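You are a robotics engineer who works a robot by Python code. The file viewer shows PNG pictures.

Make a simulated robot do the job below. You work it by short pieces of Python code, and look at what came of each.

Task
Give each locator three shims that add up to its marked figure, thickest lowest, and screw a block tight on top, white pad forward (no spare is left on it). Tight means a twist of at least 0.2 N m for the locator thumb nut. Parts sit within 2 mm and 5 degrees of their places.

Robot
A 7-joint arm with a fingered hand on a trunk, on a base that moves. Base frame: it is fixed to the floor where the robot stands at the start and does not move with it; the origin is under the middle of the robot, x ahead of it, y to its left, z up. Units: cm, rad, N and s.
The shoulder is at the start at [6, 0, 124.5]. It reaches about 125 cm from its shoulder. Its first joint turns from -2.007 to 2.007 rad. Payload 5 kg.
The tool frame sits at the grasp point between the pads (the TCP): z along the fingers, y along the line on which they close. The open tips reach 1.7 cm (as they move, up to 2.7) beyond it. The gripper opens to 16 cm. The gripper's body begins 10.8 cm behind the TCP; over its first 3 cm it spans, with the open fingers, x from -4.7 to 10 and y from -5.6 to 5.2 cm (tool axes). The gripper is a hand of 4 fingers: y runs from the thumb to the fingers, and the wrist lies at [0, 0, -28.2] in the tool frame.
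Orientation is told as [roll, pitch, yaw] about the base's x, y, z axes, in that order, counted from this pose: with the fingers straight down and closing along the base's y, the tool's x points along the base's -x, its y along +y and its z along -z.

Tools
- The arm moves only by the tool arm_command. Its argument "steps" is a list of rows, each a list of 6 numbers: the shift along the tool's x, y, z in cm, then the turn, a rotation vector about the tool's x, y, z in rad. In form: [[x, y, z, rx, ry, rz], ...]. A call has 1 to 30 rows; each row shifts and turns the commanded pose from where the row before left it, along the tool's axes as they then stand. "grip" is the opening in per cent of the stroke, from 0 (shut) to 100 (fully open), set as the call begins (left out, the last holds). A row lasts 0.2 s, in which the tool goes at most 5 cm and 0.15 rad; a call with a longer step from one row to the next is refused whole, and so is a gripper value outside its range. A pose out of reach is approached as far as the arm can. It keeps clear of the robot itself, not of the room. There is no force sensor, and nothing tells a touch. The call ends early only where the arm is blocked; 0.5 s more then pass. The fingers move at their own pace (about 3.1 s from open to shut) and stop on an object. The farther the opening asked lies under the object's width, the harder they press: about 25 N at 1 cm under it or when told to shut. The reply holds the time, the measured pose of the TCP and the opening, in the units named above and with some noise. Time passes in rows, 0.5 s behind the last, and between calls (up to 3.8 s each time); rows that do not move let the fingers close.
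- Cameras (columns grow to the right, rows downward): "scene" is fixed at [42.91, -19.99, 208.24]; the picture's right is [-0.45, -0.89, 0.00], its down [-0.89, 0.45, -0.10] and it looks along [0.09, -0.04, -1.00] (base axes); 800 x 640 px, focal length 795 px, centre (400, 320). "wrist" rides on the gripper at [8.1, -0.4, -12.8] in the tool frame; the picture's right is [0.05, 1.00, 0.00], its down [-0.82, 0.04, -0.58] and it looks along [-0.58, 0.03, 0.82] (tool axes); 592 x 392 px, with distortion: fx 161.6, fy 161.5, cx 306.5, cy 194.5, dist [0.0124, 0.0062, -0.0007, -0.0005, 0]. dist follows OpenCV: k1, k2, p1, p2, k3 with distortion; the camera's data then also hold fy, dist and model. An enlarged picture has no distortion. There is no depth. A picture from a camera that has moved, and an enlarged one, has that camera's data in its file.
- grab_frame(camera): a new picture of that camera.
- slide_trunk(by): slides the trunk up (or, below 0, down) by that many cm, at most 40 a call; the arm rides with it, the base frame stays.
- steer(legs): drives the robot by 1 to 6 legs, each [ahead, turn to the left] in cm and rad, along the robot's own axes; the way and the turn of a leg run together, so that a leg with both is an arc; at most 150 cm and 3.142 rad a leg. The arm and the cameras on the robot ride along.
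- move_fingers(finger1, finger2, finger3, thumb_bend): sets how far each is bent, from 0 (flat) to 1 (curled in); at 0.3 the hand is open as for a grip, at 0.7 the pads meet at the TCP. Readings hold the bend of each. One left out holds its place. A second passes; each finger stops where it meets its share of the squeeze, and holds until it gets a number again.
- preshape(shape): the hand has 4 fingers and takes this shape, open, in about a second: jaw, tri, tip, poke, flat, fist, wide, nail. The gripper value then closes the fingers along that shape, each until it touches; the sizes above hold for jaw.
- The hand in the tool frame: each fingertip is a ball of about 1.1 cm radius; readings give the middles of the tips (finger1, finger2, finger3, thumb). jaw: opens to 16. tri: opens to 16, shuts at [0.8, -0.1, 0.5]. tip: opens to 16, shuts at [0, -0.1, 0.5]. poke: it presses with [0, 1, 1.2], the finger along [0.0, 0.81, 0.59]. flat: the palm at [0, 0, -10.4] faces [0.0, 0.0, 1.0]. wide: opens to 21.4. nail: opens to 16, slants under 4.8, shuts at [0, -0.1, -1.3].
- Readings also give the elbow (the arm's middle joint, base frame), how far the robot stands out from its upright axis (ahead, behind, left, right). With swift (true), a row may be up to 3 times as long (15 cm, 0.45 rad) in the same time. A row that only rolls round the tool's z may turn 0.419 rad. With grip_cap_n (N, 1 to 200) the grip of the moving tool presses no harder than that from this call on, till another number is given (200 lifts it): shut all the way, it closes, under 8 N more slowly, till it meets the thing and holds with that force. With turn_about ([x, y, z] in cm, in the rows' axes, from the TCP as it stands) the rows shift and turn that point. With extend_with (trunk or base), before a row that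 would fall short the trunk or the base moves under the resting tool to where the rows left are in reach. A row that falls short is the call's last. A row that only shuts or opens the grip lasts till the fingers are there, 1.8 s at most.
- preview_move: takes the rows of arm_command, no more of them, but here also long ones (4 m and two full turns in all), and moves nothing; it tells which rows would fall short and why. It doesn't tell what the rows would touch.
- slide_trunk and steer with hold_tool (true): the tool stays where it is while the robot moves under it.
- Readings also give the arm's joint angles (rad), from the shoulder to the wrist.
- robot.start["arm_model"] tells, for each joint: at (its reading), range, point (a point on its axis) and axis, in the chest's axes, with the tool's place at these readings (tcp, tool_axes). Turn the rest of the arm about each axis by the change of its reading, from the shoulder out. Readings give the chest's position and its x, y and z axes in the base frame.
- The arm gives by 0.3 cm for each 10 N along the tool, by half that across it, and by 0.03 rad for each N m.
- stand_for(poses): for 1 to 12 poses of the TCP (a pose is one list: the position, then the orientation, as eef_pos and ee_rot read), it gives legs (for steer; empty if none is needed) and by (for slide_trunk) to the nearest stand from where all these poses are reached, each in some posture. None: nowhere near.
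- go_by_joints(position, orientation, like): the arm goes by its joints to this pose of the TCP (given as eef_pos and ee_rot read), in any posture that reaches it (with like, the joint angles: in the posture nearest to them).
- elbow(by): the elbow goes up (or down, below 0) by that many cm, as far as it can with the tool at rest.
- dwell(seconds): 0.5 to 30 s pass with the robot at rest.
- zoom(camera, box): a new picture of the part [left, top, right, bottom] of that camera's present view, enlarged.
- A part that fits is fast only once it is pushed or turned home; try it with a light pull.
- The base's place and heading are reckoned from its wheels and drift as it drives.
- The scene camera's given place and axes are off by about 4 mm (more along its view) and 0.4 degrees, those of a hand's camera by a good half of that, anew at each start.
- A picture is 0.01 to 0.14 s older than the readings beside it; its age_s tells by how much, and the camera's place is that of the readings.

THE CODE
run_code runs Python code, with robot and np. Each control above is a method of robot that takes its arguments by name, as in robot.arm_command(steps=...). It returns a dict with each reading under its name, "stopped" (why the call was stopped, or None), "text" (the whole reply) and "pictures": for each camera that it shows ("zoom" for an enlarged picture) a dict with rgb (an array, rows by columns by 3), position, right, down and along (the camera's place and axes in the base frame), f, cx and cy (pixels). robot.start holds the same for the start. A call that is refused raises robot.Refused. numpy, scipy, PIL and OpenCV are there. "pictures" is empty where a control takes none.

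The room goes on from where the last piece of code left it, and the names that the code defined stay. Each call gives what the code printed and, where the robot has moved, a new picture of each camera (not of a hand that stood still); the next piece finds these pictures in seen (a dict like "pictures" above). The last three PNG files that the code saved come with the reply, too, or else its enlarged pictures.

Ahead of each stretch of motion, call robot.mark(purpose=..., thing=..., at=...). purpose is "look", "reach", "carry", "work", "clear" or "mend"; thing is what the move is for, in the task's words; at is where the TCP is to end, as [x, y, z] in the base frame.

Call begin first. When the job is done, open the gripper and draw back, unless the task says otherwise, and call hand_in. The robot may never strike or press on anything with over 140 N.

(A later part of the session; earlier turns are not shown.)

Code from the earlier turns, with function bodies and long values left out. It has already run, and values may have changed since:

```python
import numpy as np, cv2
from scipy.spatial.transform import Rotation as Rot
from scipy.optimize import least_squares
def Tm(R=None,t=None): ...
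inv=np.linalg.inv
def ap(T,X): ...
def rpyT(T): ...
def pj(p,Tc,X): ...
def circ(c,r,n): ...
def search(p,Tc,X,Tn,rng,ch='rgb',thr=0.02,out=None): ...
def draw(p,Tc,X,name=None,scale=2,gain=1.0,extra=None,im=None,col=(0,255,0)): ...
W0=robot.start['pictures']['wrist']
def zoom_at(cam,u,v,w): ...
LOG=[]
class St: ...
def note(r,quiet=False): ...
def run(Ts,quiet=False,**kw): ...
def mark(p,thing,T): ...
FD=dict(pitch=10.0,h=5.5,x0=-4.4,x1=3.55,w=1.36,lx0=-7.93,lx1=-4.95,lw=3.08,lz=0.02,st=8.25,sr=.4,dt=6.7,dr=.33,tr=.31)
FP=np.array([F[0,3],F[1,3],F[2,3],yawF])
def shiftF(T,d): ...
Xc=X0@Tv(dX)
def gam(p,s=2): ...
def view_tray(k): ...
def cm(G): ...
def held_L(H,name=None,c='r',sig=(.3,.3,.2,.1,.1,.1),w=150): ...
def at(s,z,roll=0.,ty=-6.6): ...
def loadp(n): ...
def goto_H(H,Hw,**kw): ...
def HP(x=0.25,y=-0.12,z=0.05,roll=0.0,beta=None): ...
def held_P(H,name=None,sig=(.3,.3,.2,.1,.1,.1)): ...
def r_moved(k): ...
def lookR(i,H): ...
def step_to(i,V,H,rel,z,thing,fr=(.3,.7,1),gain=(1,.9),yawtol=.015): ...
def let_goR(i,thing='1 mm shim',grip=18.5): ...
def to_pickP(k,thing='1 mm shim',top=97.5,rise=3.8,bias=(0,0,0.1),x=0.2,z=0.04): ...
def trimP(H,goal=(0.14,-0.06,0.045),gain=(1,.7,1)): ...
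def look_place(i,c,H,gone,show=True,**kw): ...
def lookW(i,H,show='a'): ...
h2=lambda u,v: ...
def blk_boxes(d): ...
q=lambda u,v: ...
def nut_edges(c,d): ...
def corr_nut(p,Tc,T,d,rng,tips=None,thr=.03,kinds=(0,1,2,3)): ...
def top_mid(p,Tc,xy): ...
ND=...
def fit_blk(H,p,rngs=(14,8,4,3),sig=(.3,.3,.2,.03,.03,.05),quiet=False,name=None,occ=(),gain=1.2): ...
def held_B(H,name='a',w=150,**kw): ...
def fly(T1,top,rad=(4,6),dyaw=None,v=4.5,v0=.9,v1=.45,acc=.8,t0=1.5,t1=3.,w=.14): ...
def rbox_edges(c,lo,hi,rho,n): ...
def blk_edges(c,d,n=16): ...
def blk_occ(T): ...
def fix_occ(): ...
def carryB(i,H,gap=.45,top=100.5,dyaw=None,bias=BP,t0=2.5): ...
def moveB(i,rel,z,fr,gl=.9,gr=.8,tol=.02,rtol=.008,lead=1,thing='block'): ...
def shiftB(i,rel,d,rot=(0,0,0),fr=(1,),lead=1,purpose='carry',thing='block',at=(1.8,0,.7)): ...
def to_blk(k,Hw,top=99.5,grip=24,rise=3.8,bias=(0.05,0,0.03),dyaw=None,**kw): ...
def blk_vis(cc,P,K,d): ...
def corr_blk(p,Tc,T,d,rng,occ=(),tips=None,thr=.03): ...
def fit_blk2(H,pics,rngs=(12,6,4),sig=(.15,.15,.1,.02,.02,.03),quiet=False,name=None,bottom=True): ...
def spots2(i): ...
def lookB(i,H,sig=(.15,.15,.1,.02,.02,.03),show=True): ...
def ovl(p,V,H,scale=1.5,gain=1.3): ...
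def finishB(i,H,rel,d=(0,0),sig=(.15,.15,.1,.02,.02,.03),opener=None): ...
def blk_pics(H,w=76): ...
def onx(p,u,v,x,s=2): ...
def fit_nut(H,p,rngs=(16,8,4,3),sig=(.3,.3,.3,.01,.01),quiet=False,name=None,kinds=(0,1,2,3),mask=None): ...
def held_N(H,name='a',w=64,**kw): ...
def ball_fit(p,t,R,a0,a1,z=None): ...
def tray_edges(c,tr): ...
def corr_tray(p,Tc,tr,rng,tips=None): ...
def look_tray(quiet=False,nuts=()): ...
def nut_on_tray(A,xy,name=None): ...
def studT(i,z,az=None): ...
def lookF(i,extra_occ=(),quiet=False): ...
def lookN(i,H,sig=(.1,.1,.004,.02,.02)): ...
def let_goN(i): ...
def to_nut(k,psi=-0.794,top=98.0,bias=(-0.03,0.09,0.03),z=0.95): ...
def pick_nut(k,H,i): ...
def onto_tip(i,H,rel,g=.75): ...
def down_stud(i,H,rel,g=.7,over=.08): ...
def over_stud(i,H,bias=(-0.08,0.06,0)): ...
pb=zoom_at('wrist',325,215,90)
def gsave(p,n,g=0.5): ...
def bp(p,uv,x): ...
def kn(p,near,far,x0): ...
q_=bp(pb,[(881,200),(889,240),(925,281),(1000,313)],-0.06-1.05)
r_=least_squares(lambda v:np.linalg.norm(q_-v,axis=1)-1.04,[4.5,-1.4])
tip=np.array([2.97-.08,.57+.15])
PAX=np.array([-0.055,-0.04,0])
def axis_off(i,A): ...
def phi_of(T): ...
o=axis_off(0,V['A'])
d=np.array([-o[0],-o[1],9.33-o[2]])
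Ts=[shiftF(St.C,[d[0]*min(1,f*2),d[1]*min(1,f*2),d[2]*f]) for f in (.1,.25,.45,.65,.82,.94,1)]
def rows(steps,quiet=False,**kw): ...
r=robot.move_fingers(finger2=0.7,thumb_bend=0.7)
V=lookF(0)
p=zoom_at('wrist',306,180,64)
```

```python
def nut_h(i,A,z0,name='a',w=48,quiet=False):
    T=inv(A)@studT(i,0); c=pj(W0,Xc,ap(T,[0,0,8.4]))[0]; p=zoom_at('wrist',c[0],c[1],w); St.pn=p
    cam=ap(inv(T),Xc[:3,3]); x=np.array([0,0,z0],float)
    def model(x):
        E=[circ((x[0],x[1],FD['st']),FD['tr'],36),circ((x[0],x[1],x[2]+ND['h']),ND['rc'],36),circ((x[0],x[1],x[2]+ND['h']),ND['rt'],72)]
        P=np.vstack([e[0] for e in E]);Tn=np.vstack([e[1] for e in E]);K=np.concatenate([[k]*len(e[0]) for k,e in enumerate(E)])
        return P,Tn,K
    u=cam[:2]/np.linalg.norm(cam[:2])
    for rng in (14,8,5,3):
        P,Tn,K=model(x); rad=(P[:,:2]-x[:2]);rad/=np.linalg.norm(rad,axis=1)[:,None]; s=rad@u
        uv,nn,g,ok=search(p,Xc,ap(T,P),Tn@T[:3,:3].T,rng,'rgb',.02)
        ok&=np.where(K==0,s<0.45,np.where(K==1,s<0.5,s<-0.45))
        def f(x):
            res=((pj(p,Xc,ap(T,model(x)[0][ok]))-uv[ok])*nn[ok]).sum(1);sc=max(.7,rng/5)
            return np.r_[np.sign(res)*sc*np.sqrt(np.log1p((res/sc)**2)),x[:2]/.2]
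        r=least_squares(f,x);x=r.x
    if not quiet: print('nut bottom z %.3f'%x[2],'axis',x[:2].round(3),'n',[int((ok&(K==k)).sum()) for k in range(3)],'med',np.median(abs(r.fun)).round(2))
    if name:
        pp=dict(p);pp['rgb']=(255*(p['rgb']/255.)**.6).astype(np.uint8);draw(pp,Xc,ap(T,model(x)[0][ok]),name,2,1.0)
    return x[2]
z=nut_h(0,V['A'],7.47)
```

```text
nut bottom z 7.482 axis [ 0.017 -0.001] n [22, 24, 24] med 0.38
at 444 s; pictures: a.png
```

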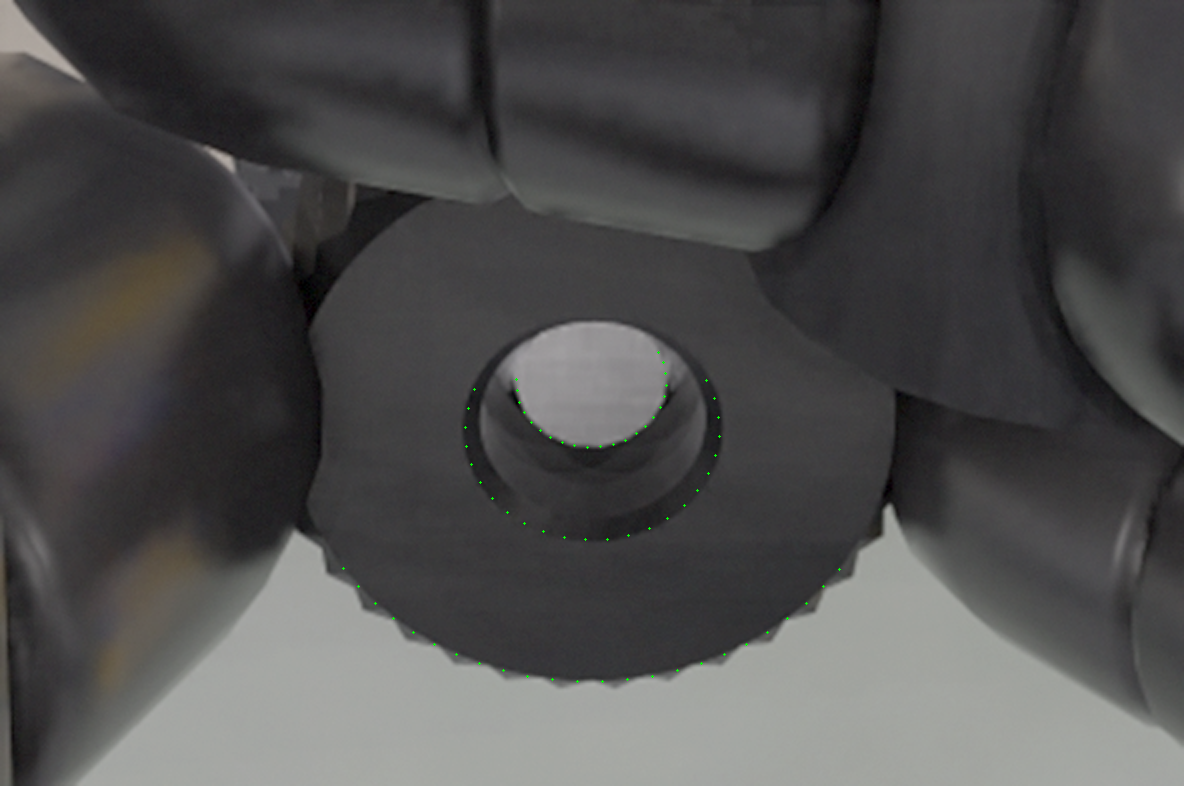

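```python
mark('work','thumb nut',St.C)
r=robot.move_fingers(finger1=0.835); note(r); print(r['bend'])
rows([[0,0,0.05,0,0,.1],[0,0,0.04,0,0,.14]]+[[0,0,0,0,0,a] for a in (.2,.17,.09)])
V=lookF(0); print('axis',axis_off(0,V['A']).round(3),'phi',phi_of(V['A']),phi_of(St.C)); z=nut_h(0,V['A'],7.47)
```

```text
t 444.6 pos [67.38, -16.11, 95.9] [-0.001, 0.0, -0.801] err [-0.037 -0.379 -0.241  0.001  0.     0.007] w 2.26 stopped None 
  tips [[3.05, -1.29, -1.44], [0.01, 2.4, 0.9], [-2.96, -2.66, -4.97], [-0.02, -1.98, 0.62]] q [0.257, 0.686, 0.0, 1.885, -0.003, 0.572, -1.025]
[0.83, 0.62, 0.99, 0.68]
t 446.0 pos [67.37, -15.96, 95.78] [-0.008, 0.002, -1.493] err [-0.122 -0.265 -0.211  0.008  0.002 -0.001] w 2.26 stopped None 
  tips [[3.05, -1.29, -1.44], [-0.07, 2.37, 1.06], [-2.96, -2.66, -4.97], [-0.02, -1.98, 0.62]] q [0.11, 0.696, -0.185, 1.883, 0.213, 0.588, -0.508]
view n 211 med 0.13 d [ 0.186  0.03   0.154  0.001  0.002 -0.004] act [ 67.356 -15.78   95.646] [-0.007  0.003 -1.492]
axis [-0.228 -0.21   9.27 ] phi 0.6982805062296434 0.696263405590135
nut bottom z 7.478 axis [ 0.008 -0.003] n [23, 23, 21] med 0.44
at 446 s; pictures: scene, wrist, a.png
```

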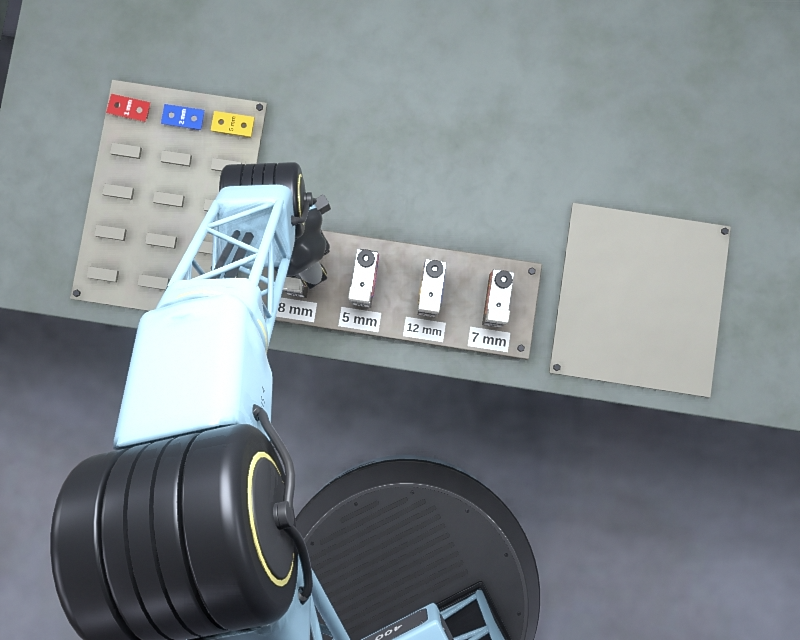

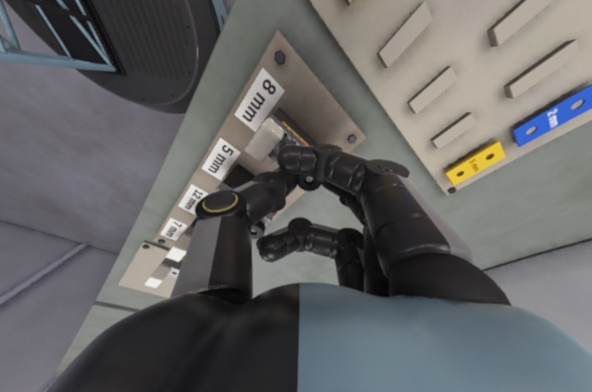

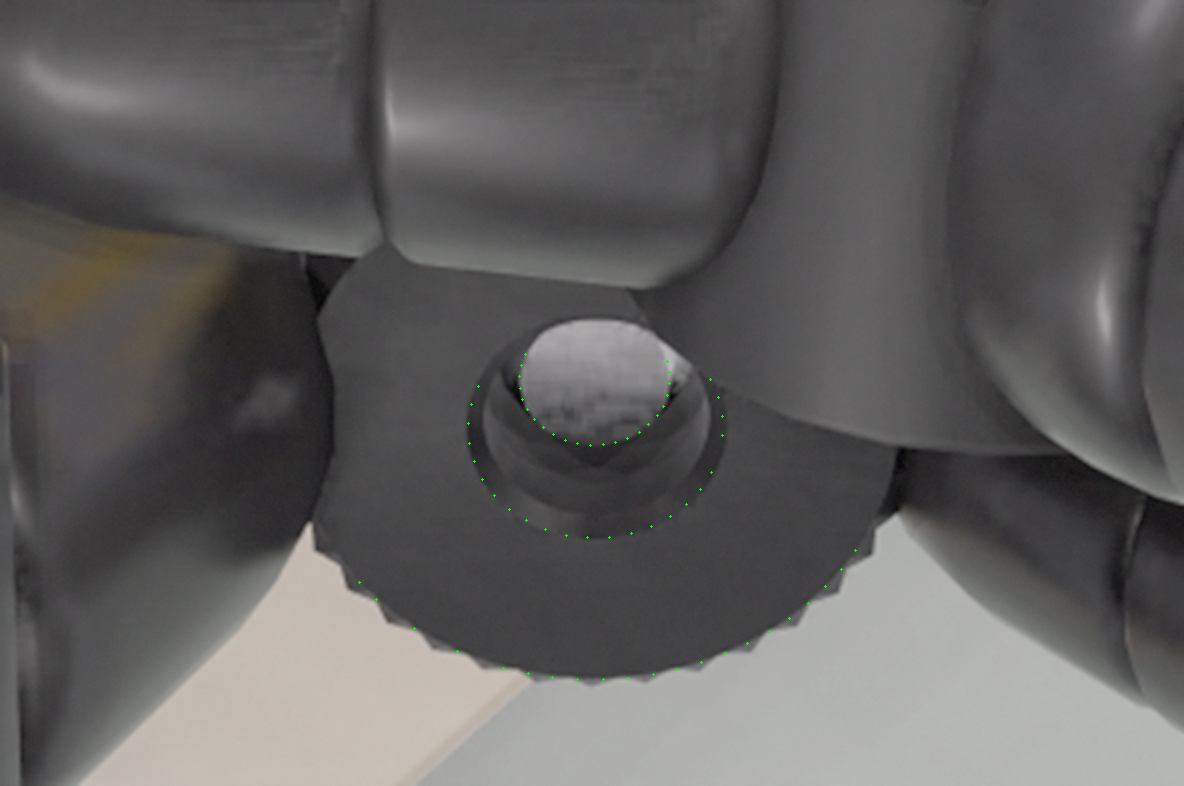

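```python
mark('work','thumb nut',St.C)
r=robot.move_fingers(thumb_bend=0.66); note(r); print(r['bend'])
V=lookF(0); print('axis',axis_off(0,V['A']).round(3),'phi',phi_of(V['A']),phi_of(St.C)); z=nut_h(0,V['A'],7.47)
```

```text
t 447.2 pos [67.47, -15.77, 95.74] [-0.004, 0.002, -1.494] err [ 0.059 -0.15  -0.171  0.004  0.002  0.   ] w 2.36 stopped None 
  tips [[2.99, -1.38, -1.55], [0.06, 2.39, 1.03], [-2.96, -2.46, -5.3], [0.02, -2.36, 0.59]] q [0.108, 0.698, -0.185, 1.88, 0.213, 0.588, -0.504]
[0.83, 0.62, 1.0, 0.66]
view n 201 med 0.13 d [0.083 0.085 0.08  0.001 0.002 0.002] act [ 67.604 -15.634  95.611] [-0.008  0.004 -1.496]
axis [-0.111  0.053  9.235] phi 0.6942551062843177 0.696263405590135
nut bottom z 7.480 axis [0.005 0.009] n [23, 21, 21] med 0.41
at 447 s; pictures: scene, wrist, a.png
```

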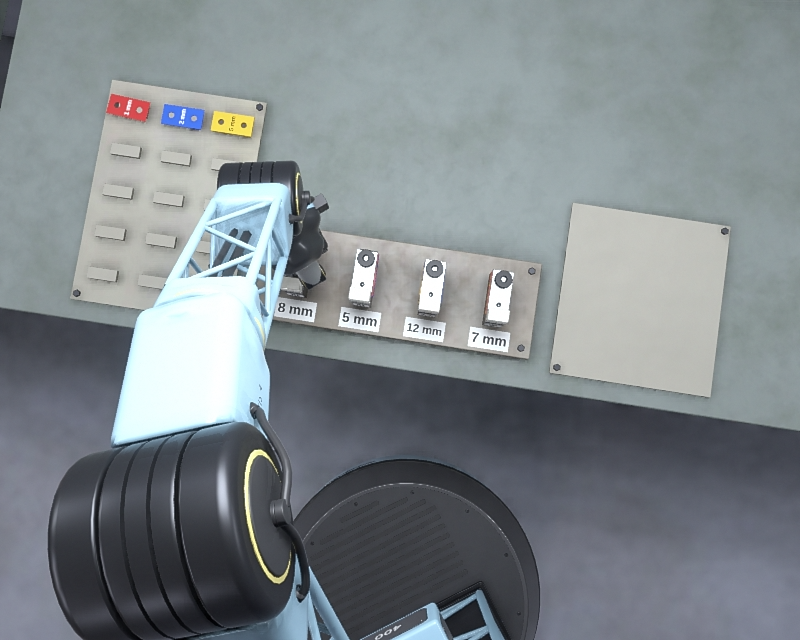

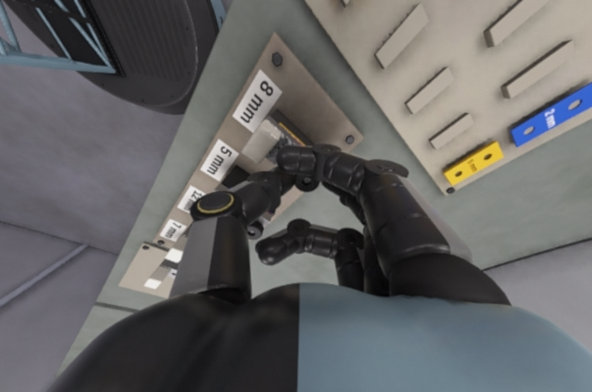

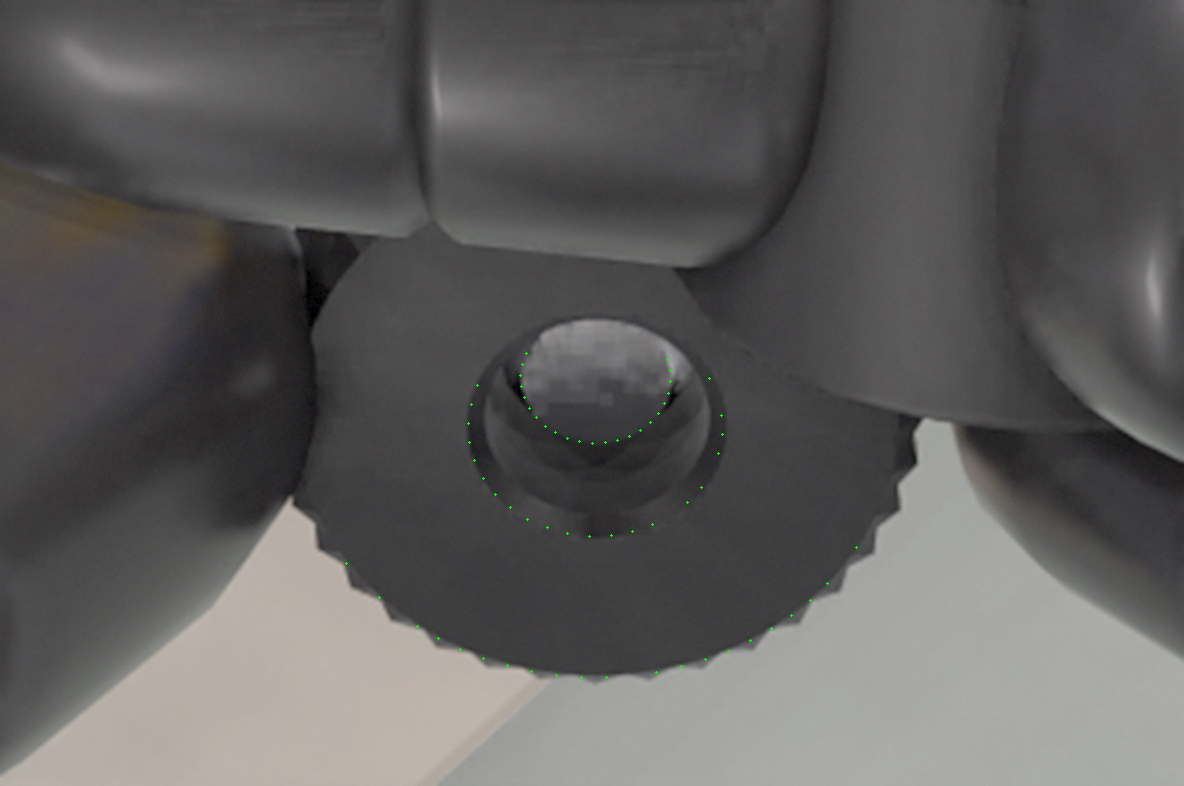

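```python
r=robot.move_fingers(finger2=0.665); note(r); print(r['bend'])
V=lookF(0); print('axis',axis_off(0,V['A']).round(3),'phi',phi_of(V['A']),phi_of(St.C)); z=nut_h(0,V['A'],7.47)
```

```text
t 448.2 pos [67.58, -15.88, 95.73] [0.002, -0.001, -1.493] err [-0.059 -0.049 -0.161 -0.002 -0.001 -0.001] w 2.36 stopped None 
  tips [[2.99, -1.38, -1.55], [0.0, 2.19, 0.79], [-2.96, -2.46, -5.3], [0.02, -2.55, 0.52]] q [0.108, 0.696, -0.185, 1.883, 0.213, 0.579, -0.506]
[0.83, 0.64, 1.0, 0.39]
view n 209 med 0.2 d [0.115 0.001 0.035 0.003 0.001 0.002] act [ 67.69  -15.728  95.667] [ 0.002  0.    -1.496]
axis [0.013 0.026 9.291] phi 0.6936270275916337 0.696263405590135
nut bottom z 7.491 axis [ 0.019 -0.026] n [23, 18, 19] med 0.41
at 448 s; pictures: scene, wrist, a.png
```

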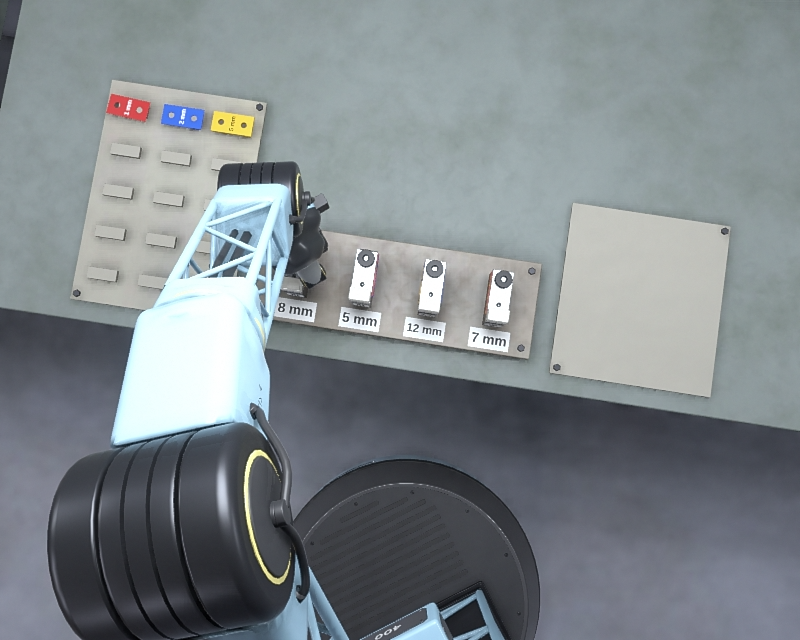

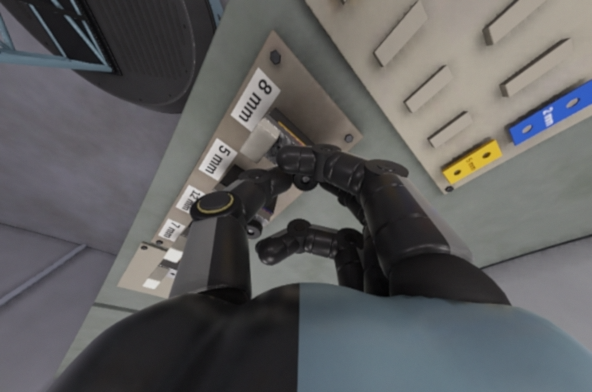

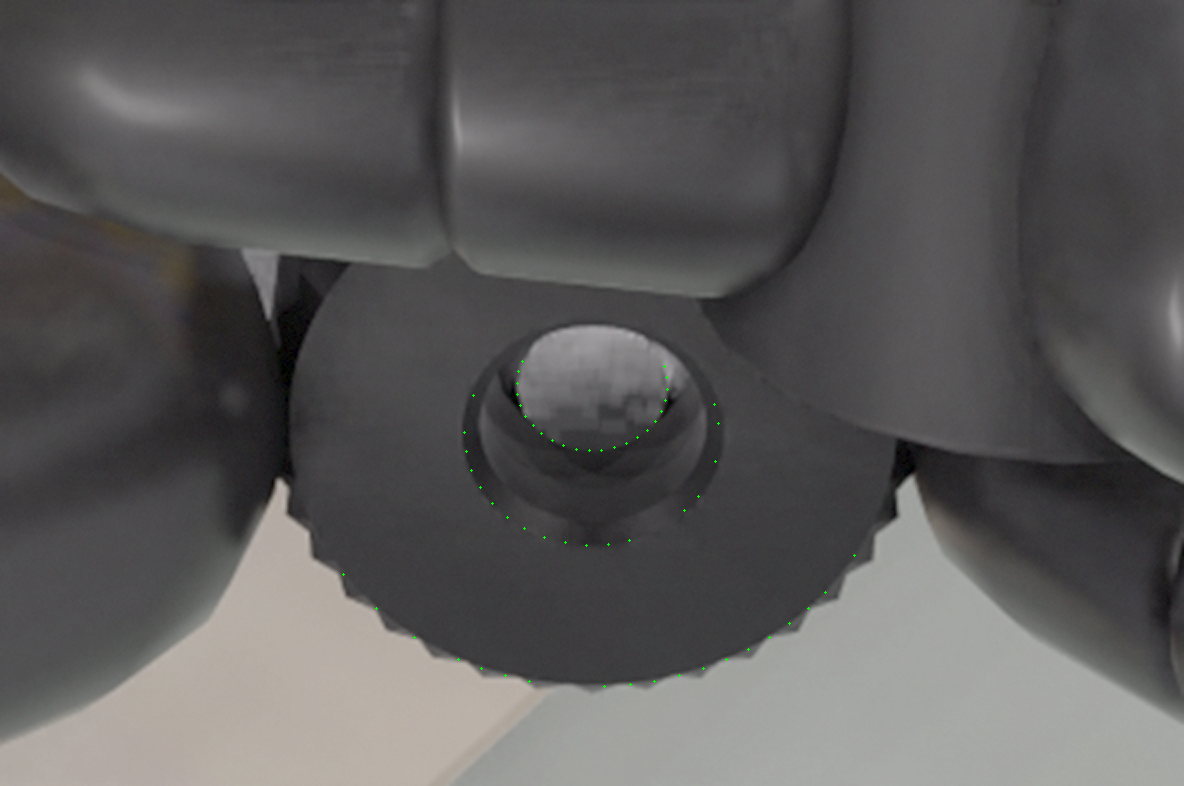

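```python
mark('work','thumb nut',St.C)
rows([[0,0,-0.15,0,0,0]],grip_cap_n=200)
r=robot.move_fingers(finger2=0.668,thumb_bend=0.66); note(r); print(r['bend'])
V=lookF(0); print('axis',axis_off(0,V['A']).round(3),'phi',phi_of(V['A']),phi_of(St.C)); z=nut_h(0,V['A'],7.47)
```

```text
t 448.9 pos [67.67, -15.72, 95.71] [0.001, -0.002, -1.496] err [ 0.094  0.053  0.009 -0.001 -0.002  0.002] w 2.37 stopped None 
  tips [[2.99, -1.38, -1.55], [0.02, 2.08, 0.84], [-2.96, -2.46, -5.3], [-0.05, -2.64, 0.46]] q [0.105, 0.695, -0.185, 1.883, 0.213, 0.579, -0.503]
t 450.2 pos [67.41, -15.75, 95.82] [-0.003, -0.001, -1.495] err [ 0.084 -0.209 -0.101  0.003 -0.001  0.001] w 2.02 stopped None 
  tips [[2.99, -1.38, -1.55], [0.02, 2.31, 0.83], [-2.96, -2.46, -5.3], [-0.05, -1.81, 0.13]] q [0.105, 0.693, -0.187, 1.887, 0.211, 0.583, -0.503]
[0.83, 0.63, 1.0, 0.4]
view n 218 med 0.14 d [ 0.186 -0.038  0.184  0.002  0.003  0.001] act [ 67.42  -15.593  95.814] [-0.003  0.    -1.497]
axis [-0.285 -0.021  9.438] phi 0.6931500516448373 0.696263405590135
nut bottom z 7.484 axis [ 0.005 -0.007] n [23, 22, 19] med 0.42
at 450 s; pictures: scene, wrist, a.png
```

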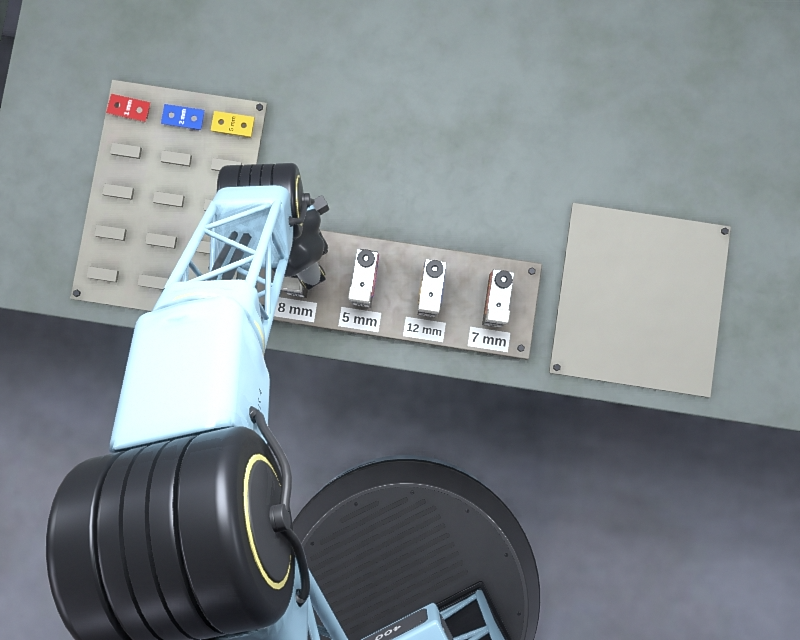

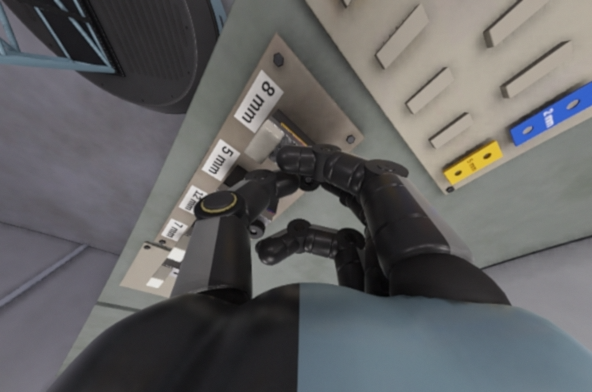

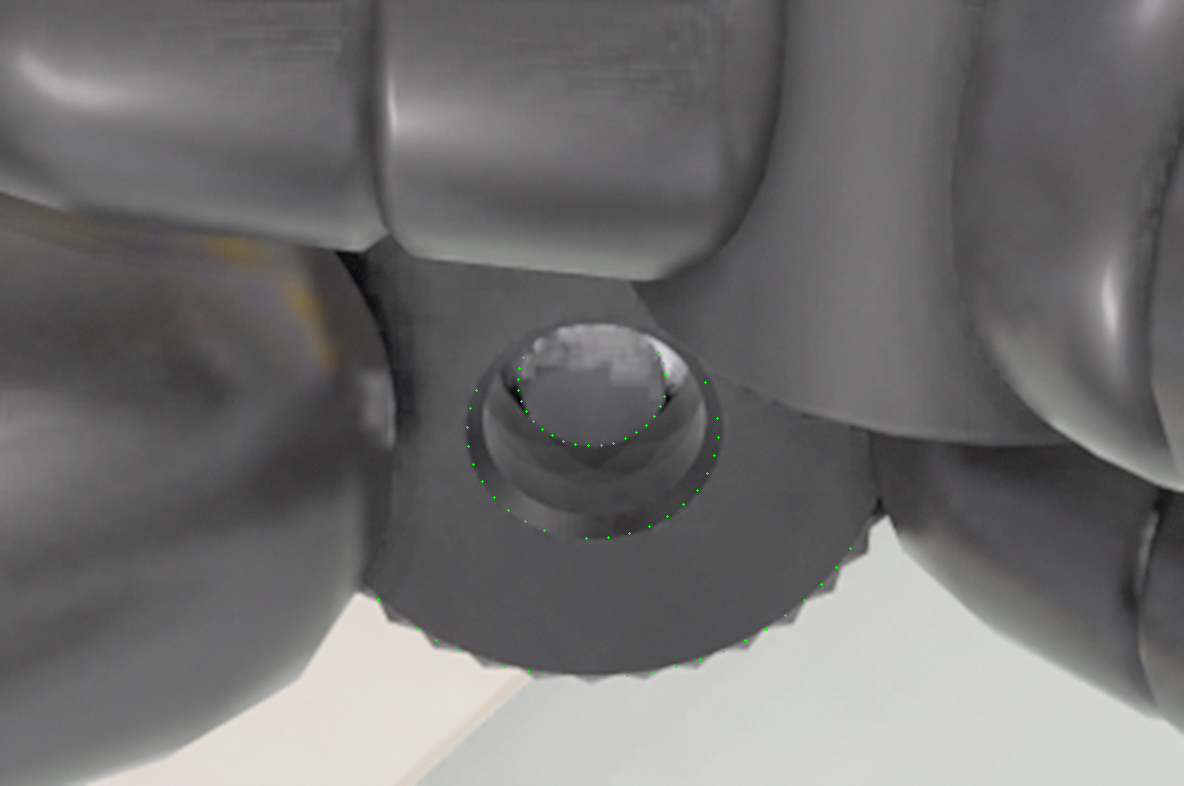

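```python
pa=zoom_at('wrist',262,192,110); gsave(pa,'a',.5)
print(robot.start.keys()); print(robot.start['text'][:3000])
```

```text
dict_keys(['stopped', 'text', 't', 'eef_pos', 'ee_rot', 'width', 'shape', 'bend', 'fingertips', 'joint angles', 'elbow', 'trunk travel left (down, up)', 'robot x, y, heading', 'stands out', 'chest position', 'chest axes', 'pictures', 'arm_model'])
t: 0.0
eef_pos: [63.75, 22.93, 115.73]
ee_rot: [0.001, 0.0, -0.001]
width: 16.0
shape: jaw
bend: [0.3, 0.3, 0.3, 0.3]
fingertips: [[2.97, 9.06, 0.72], [0.03, 8.96, 0.72], [-2.97, 9.0, 0.72], [0.06, -9.21, 0.36]]
joint angles: [-0.143, 0.408, 0.293, 1.841, -0.147, 0.913, -1.066]
elbow: [29.32, 4.61, 168.48]
trunk travel left (down, up): [-60.0, 39.0]
robot x, y, heading: [-0.1, 0.13, -0.001]
stands out: [70.4, 31.0, 35.0, 35.0]
chest position: [0.03, 0.07, 124.59]
chest axes: [[1.0, 0.0, -0.0001], [0.0, 1.0, -0.0001], [0.0001, 0.0001, 1.0]]
at 450 s; pictures: a.png
```

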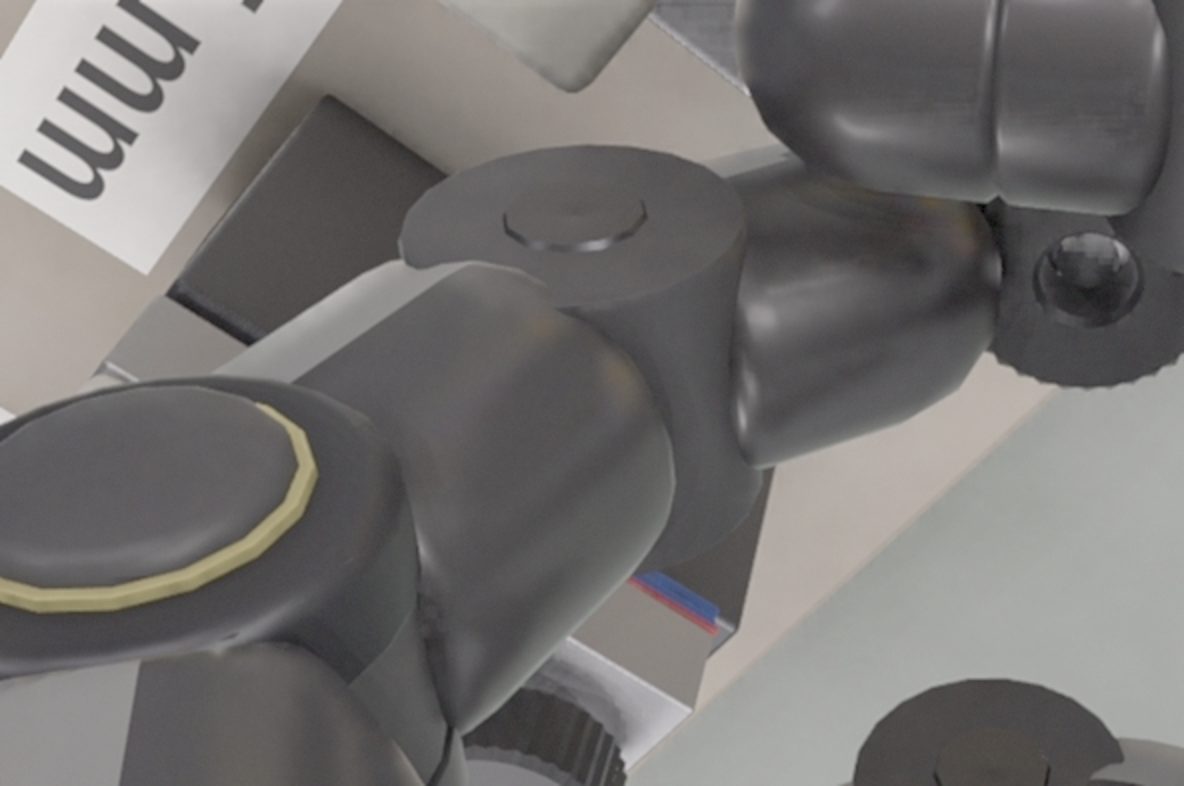

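```python
k_=kn(pa,[(590,145),(400,243),(746,218),(570,308),(450,178),(690,282)],[(760,480),(745,515),(700,552),(655,570)],-0.06);print(k_)
tip=np.array(St.tips[3][1:])+[-.08,.15];d=k_[0][:2]-tip;print(np.linalg.norm(d),np.degrees(np.arctan2(-d[0],-d[1])))
# earlier log of thumb postures
for e in LOG[-400:]:
    pass
print(type(LOG[-1]), LOG[-1].keys() if isinstance(LOG[-1],dict) else LOG[-1])
```

```text
(array([-3.823, -1.052,  1.275,  1.249]), array([ 0.005,  0.   ,  0.004, -0.014, -0.002,  0.023, -0.014, -0.01 ,  0.001,  0.006]))
2.3474907880543427 55.42988218752673
<class 'dict'> dict_keys(['C', 'T', 'w', 'tips', 'q', 't', 'shape'])
at 450 s; pictures: none, as the robot has not moved
```

```python
mark('mend','thumb nut',St.C)
r=robot.move_fingers(finger2=0.61,thumb_bend=0.612); note(r); print(r['bend'])
V=lookF(0); print('axis',axis_off(0,V['A']).round(3),'phi',phi_of(V['A']),phi_of(St.C)); z=nut_h(0,V['A'],7.47,'b')
pa=zoom_at('wrist',262,192,110); gsave(pa,'a',.5)
```

```text
t 451.1 pos [67.59, -15.81, 95.84] [-0.001, -0.003, -1.493] err [ 0.01  -0.034 -0.121  0.001 -0.003 -0.001] w 2.25 stopped None 
  tips [[2.99, -1.38, -1.55], [-0.04, 2.91, 0.7], [-2.96, -2.46, -5.3], [0.05, -2.79, 0.0]] q [0.106, 0.695, -0.185, 1.883, 0.213, 0.581, -0.503]
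[0.83, 0.61, 1.0, 0.41]
view n 207 med 0.15 d [ 0.143 -0.153  0.081  0.002  0.001  0.001] act [ 67.728 -15.622  95.737] [-0.001  0.    -1.496]
axis [-0.018  0.134  9.361] phi 0.69404753888764 0.696263405590135
nut bottom z 7.489 axis [ 0.017 -0.005] n [23, 20, 21] med 0.38
at 451 s; pictures: scene, wrist, b.png, a.png
```

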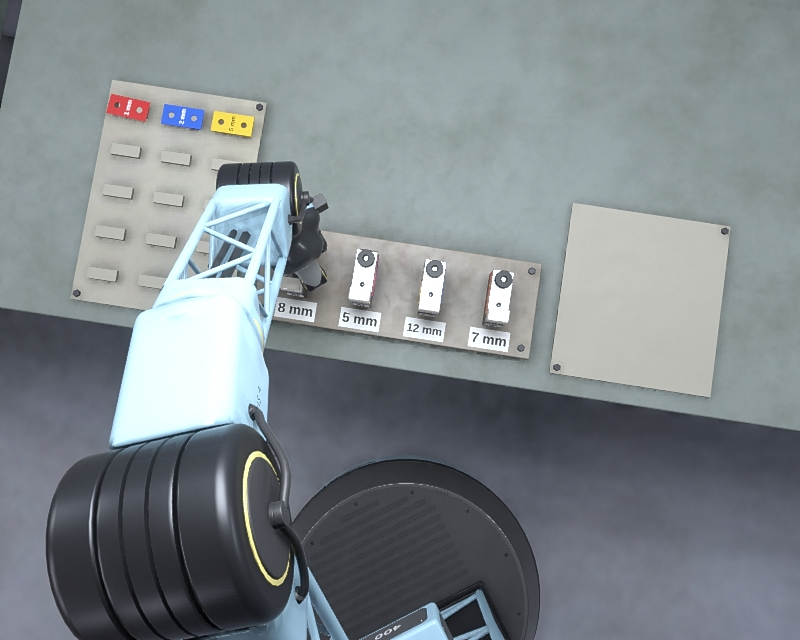

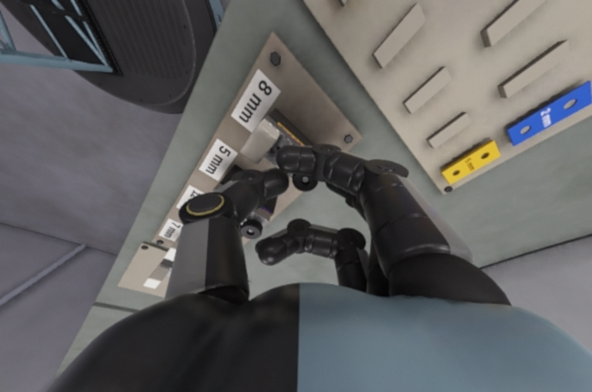

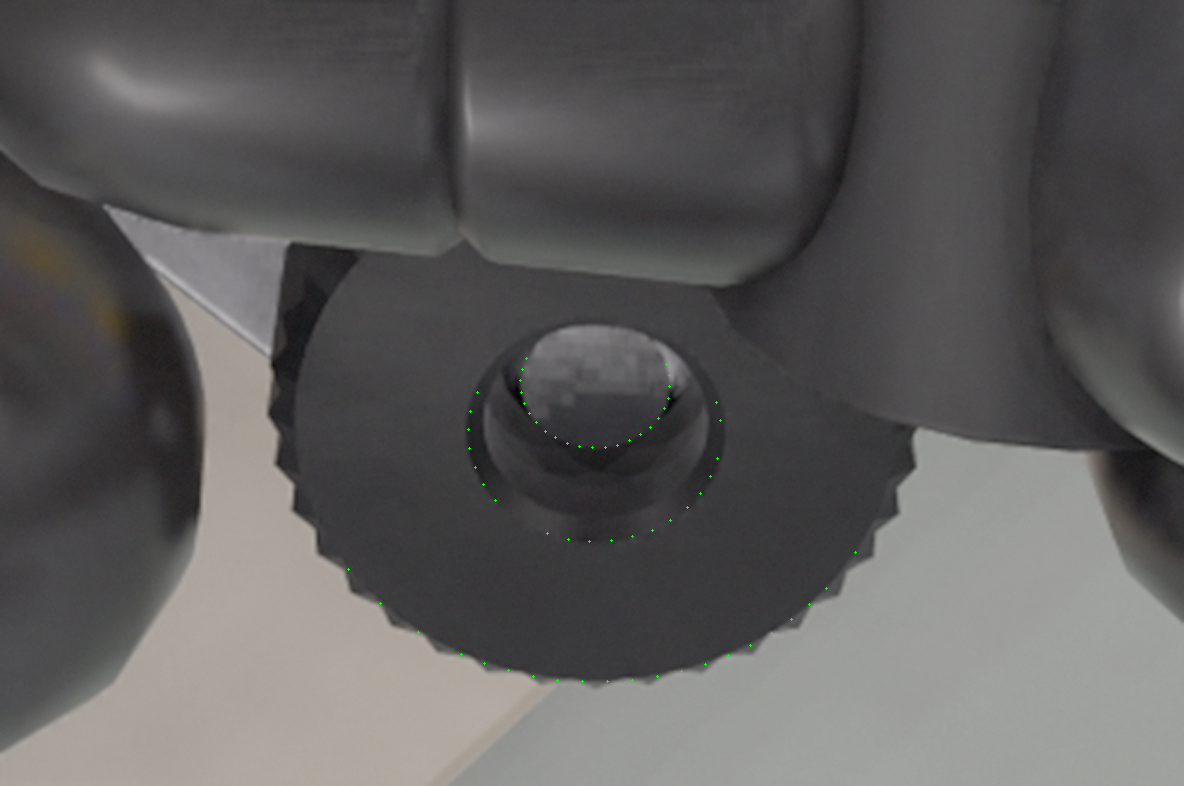

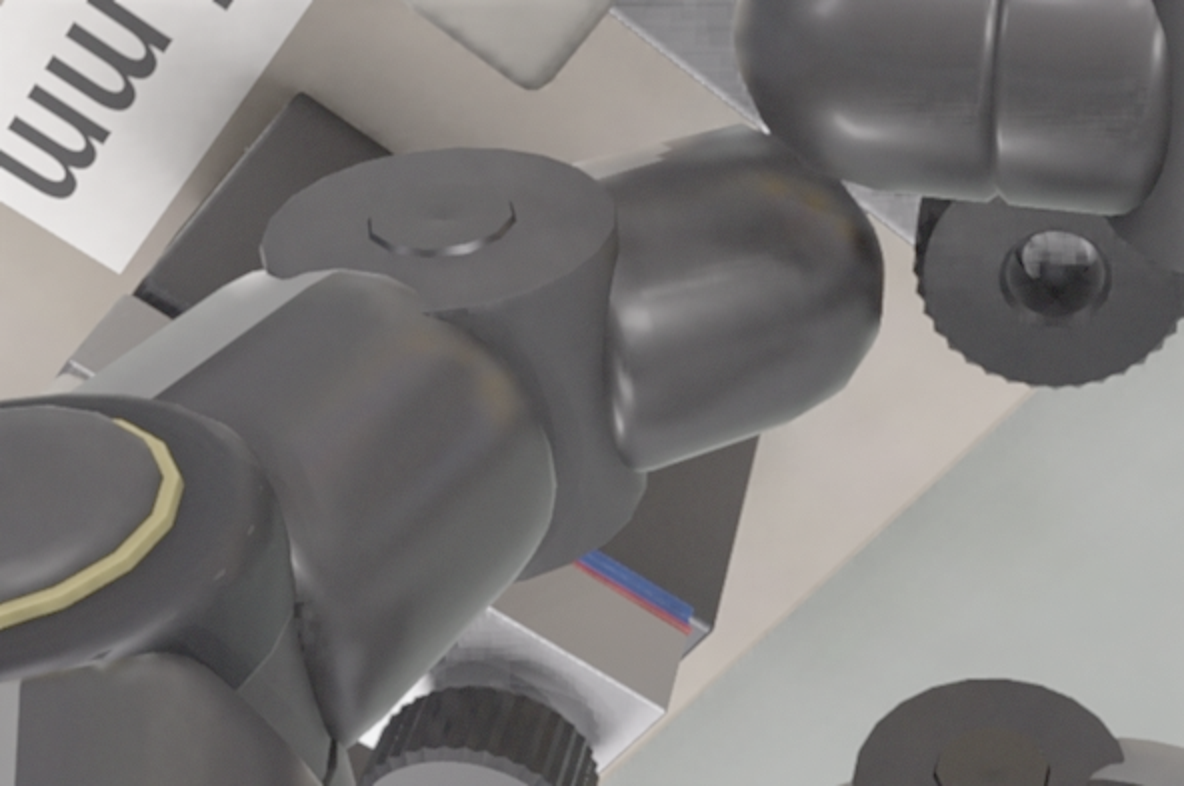

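```python
r=robot.move_fingers(finger1=0.835,finger2=0.605,finger3=1,thumb_bend=0.605); note(r); print(r['bend'],r['shape'])
pa=zoom_at('wrist',262,192,110); gsave(pa,'a',.5)
```

```text
t 452.4 pos [67.57, -15.81, 95.85] [-0.001, -0.003, -1.493] err [ 0.012 -0.054 -0.131  0.001 -0.003 -0.001] w 1.84 stopped None 
  tips [[2.99, -1.38, -1.55], [0.01, 2.94, 0.68], [-2.96, -2.46, -5.3], [-0.03, -2.19, -0.47]] q [0.106, 0.695, -0.185, 1.883, 0.213, 0.581, -0.503]
[0.83, 0.6, 1.0, 0.61] fingers
at 452 s; pictures: scene, wrist, a.png
```

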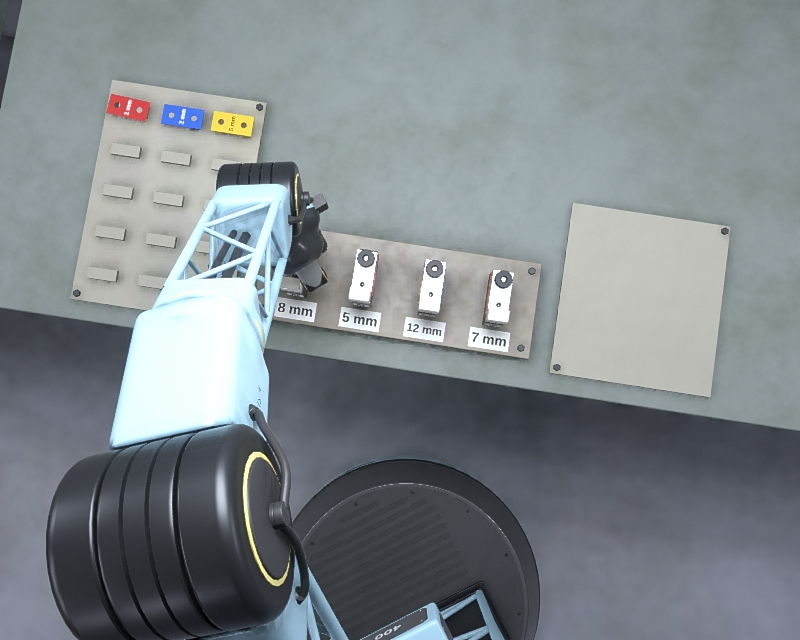

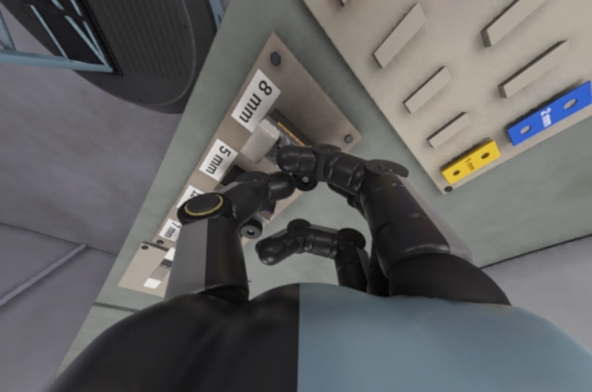

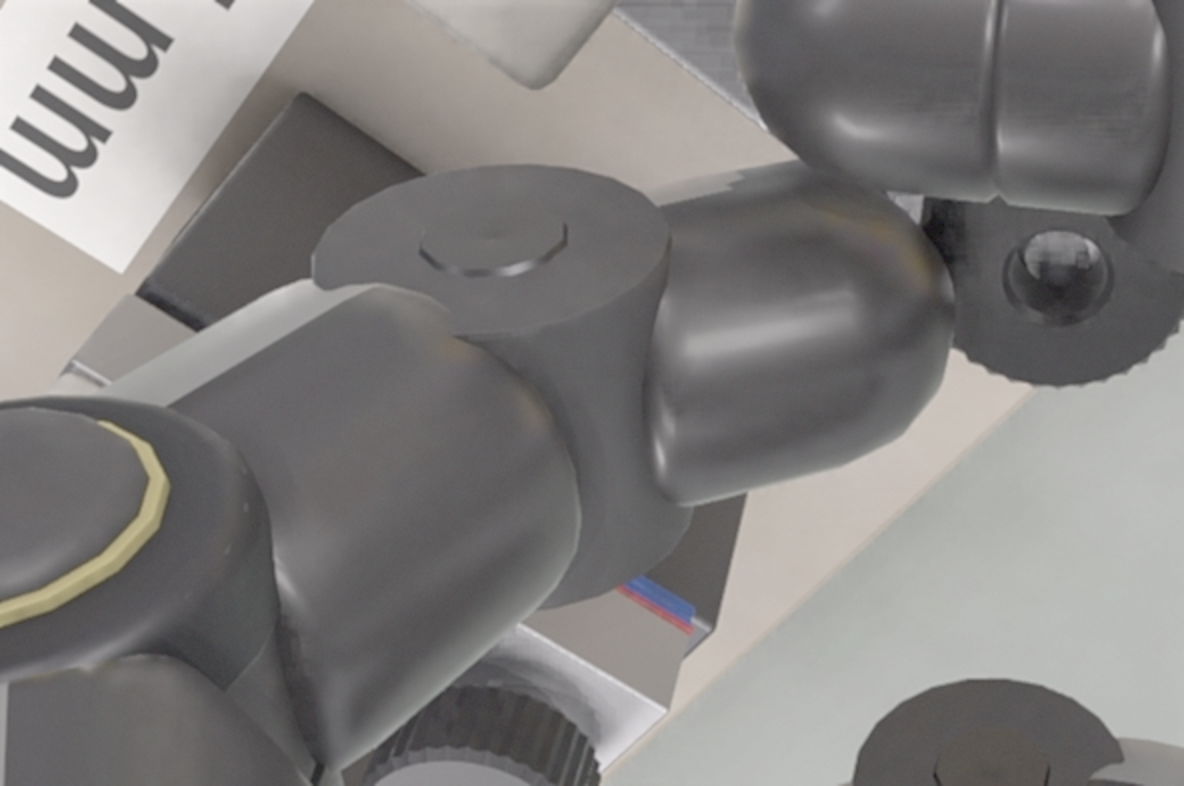

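```python
r=robot.dwell(seconds=1.0); note(r); print(r['bend'])
pa=zoom_at('wrist',262,192,110); gsave(pa,'a',.5)
```

```text
t 453.4 pos [67.57, -15.81, 95.85] [-0.001, -0.003, -1.493] err [ 0.012 -0.054 -0.131  0.001 -0.003 -0.001] w 1.83 stopped None 
  tips [[2.99, -1.38, -1.55], [0.01, 2.94, 0.68], [-2.96, -2.46, -5.3], [-0.03, -2.19, -0.47]] q [0.106, 0.695, -0.185, 1.883, 0.213, 0.581, -0.503]
[0.83, 0.6, 1.0, 0.61]
at 453 s; pictures: scene, wrist, a.png
```

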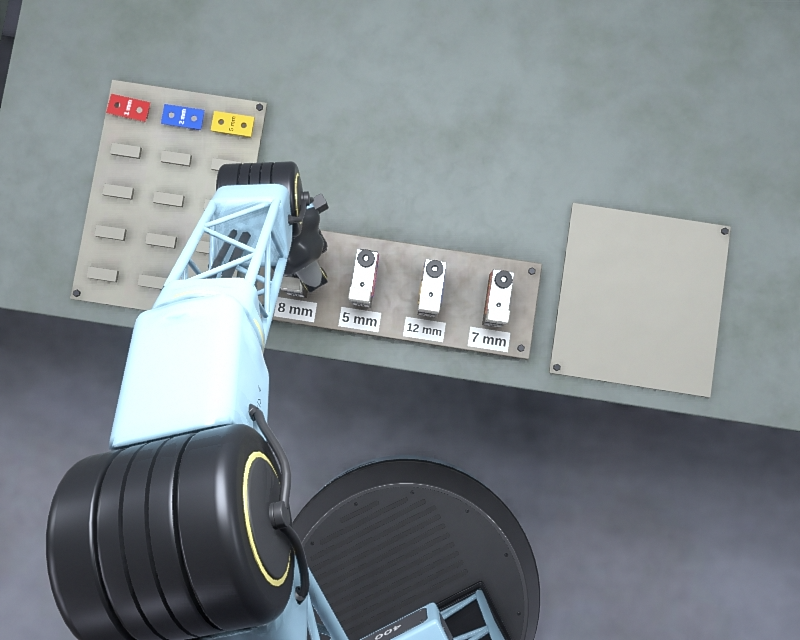

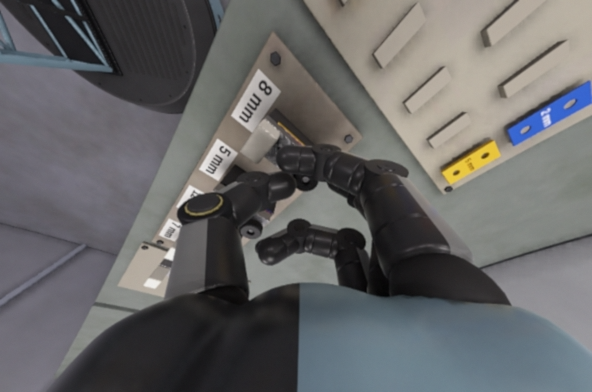

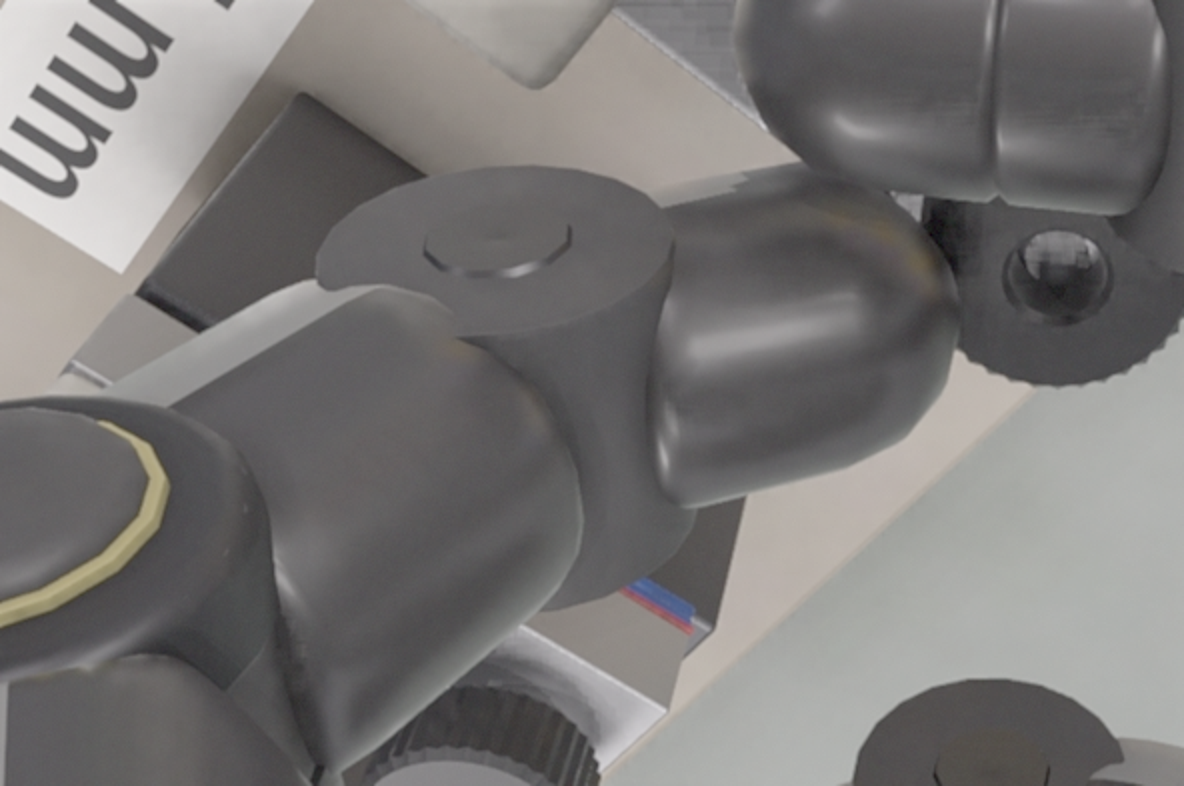

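```python
mark('mend','thumb nut',St.C)
r=robot.move_fingers(finger1=0.835,finger2=0.605,finger3=1,thumb_bend=0.57); note(r); print(r['bend'])
pa=zoom_at('wrist',262,192,110); gsave(pa,'a',.5)
```

```text
t 454.3 pos [67.57, -15.81, 95.85] [-0.001, -0.003, -1.493] err [ 0.012 -0.054 -0.131  0.001 -0.003 -0.001] w 2.08 stopped None 
  tips [[2.99, -1.38, -1.55], [0.01, 2.94, 0.68], [-2.96, -2.46, -5.3], [-0.04, -2.87, -0.46]] q [0.106, 0.695, -0.185, 1.883, 0.213, 0.581, -0.503]
[0.83, 0.6, 1.0, 0.57]
at 454 s; pictures: scene, wrist, a.png
```

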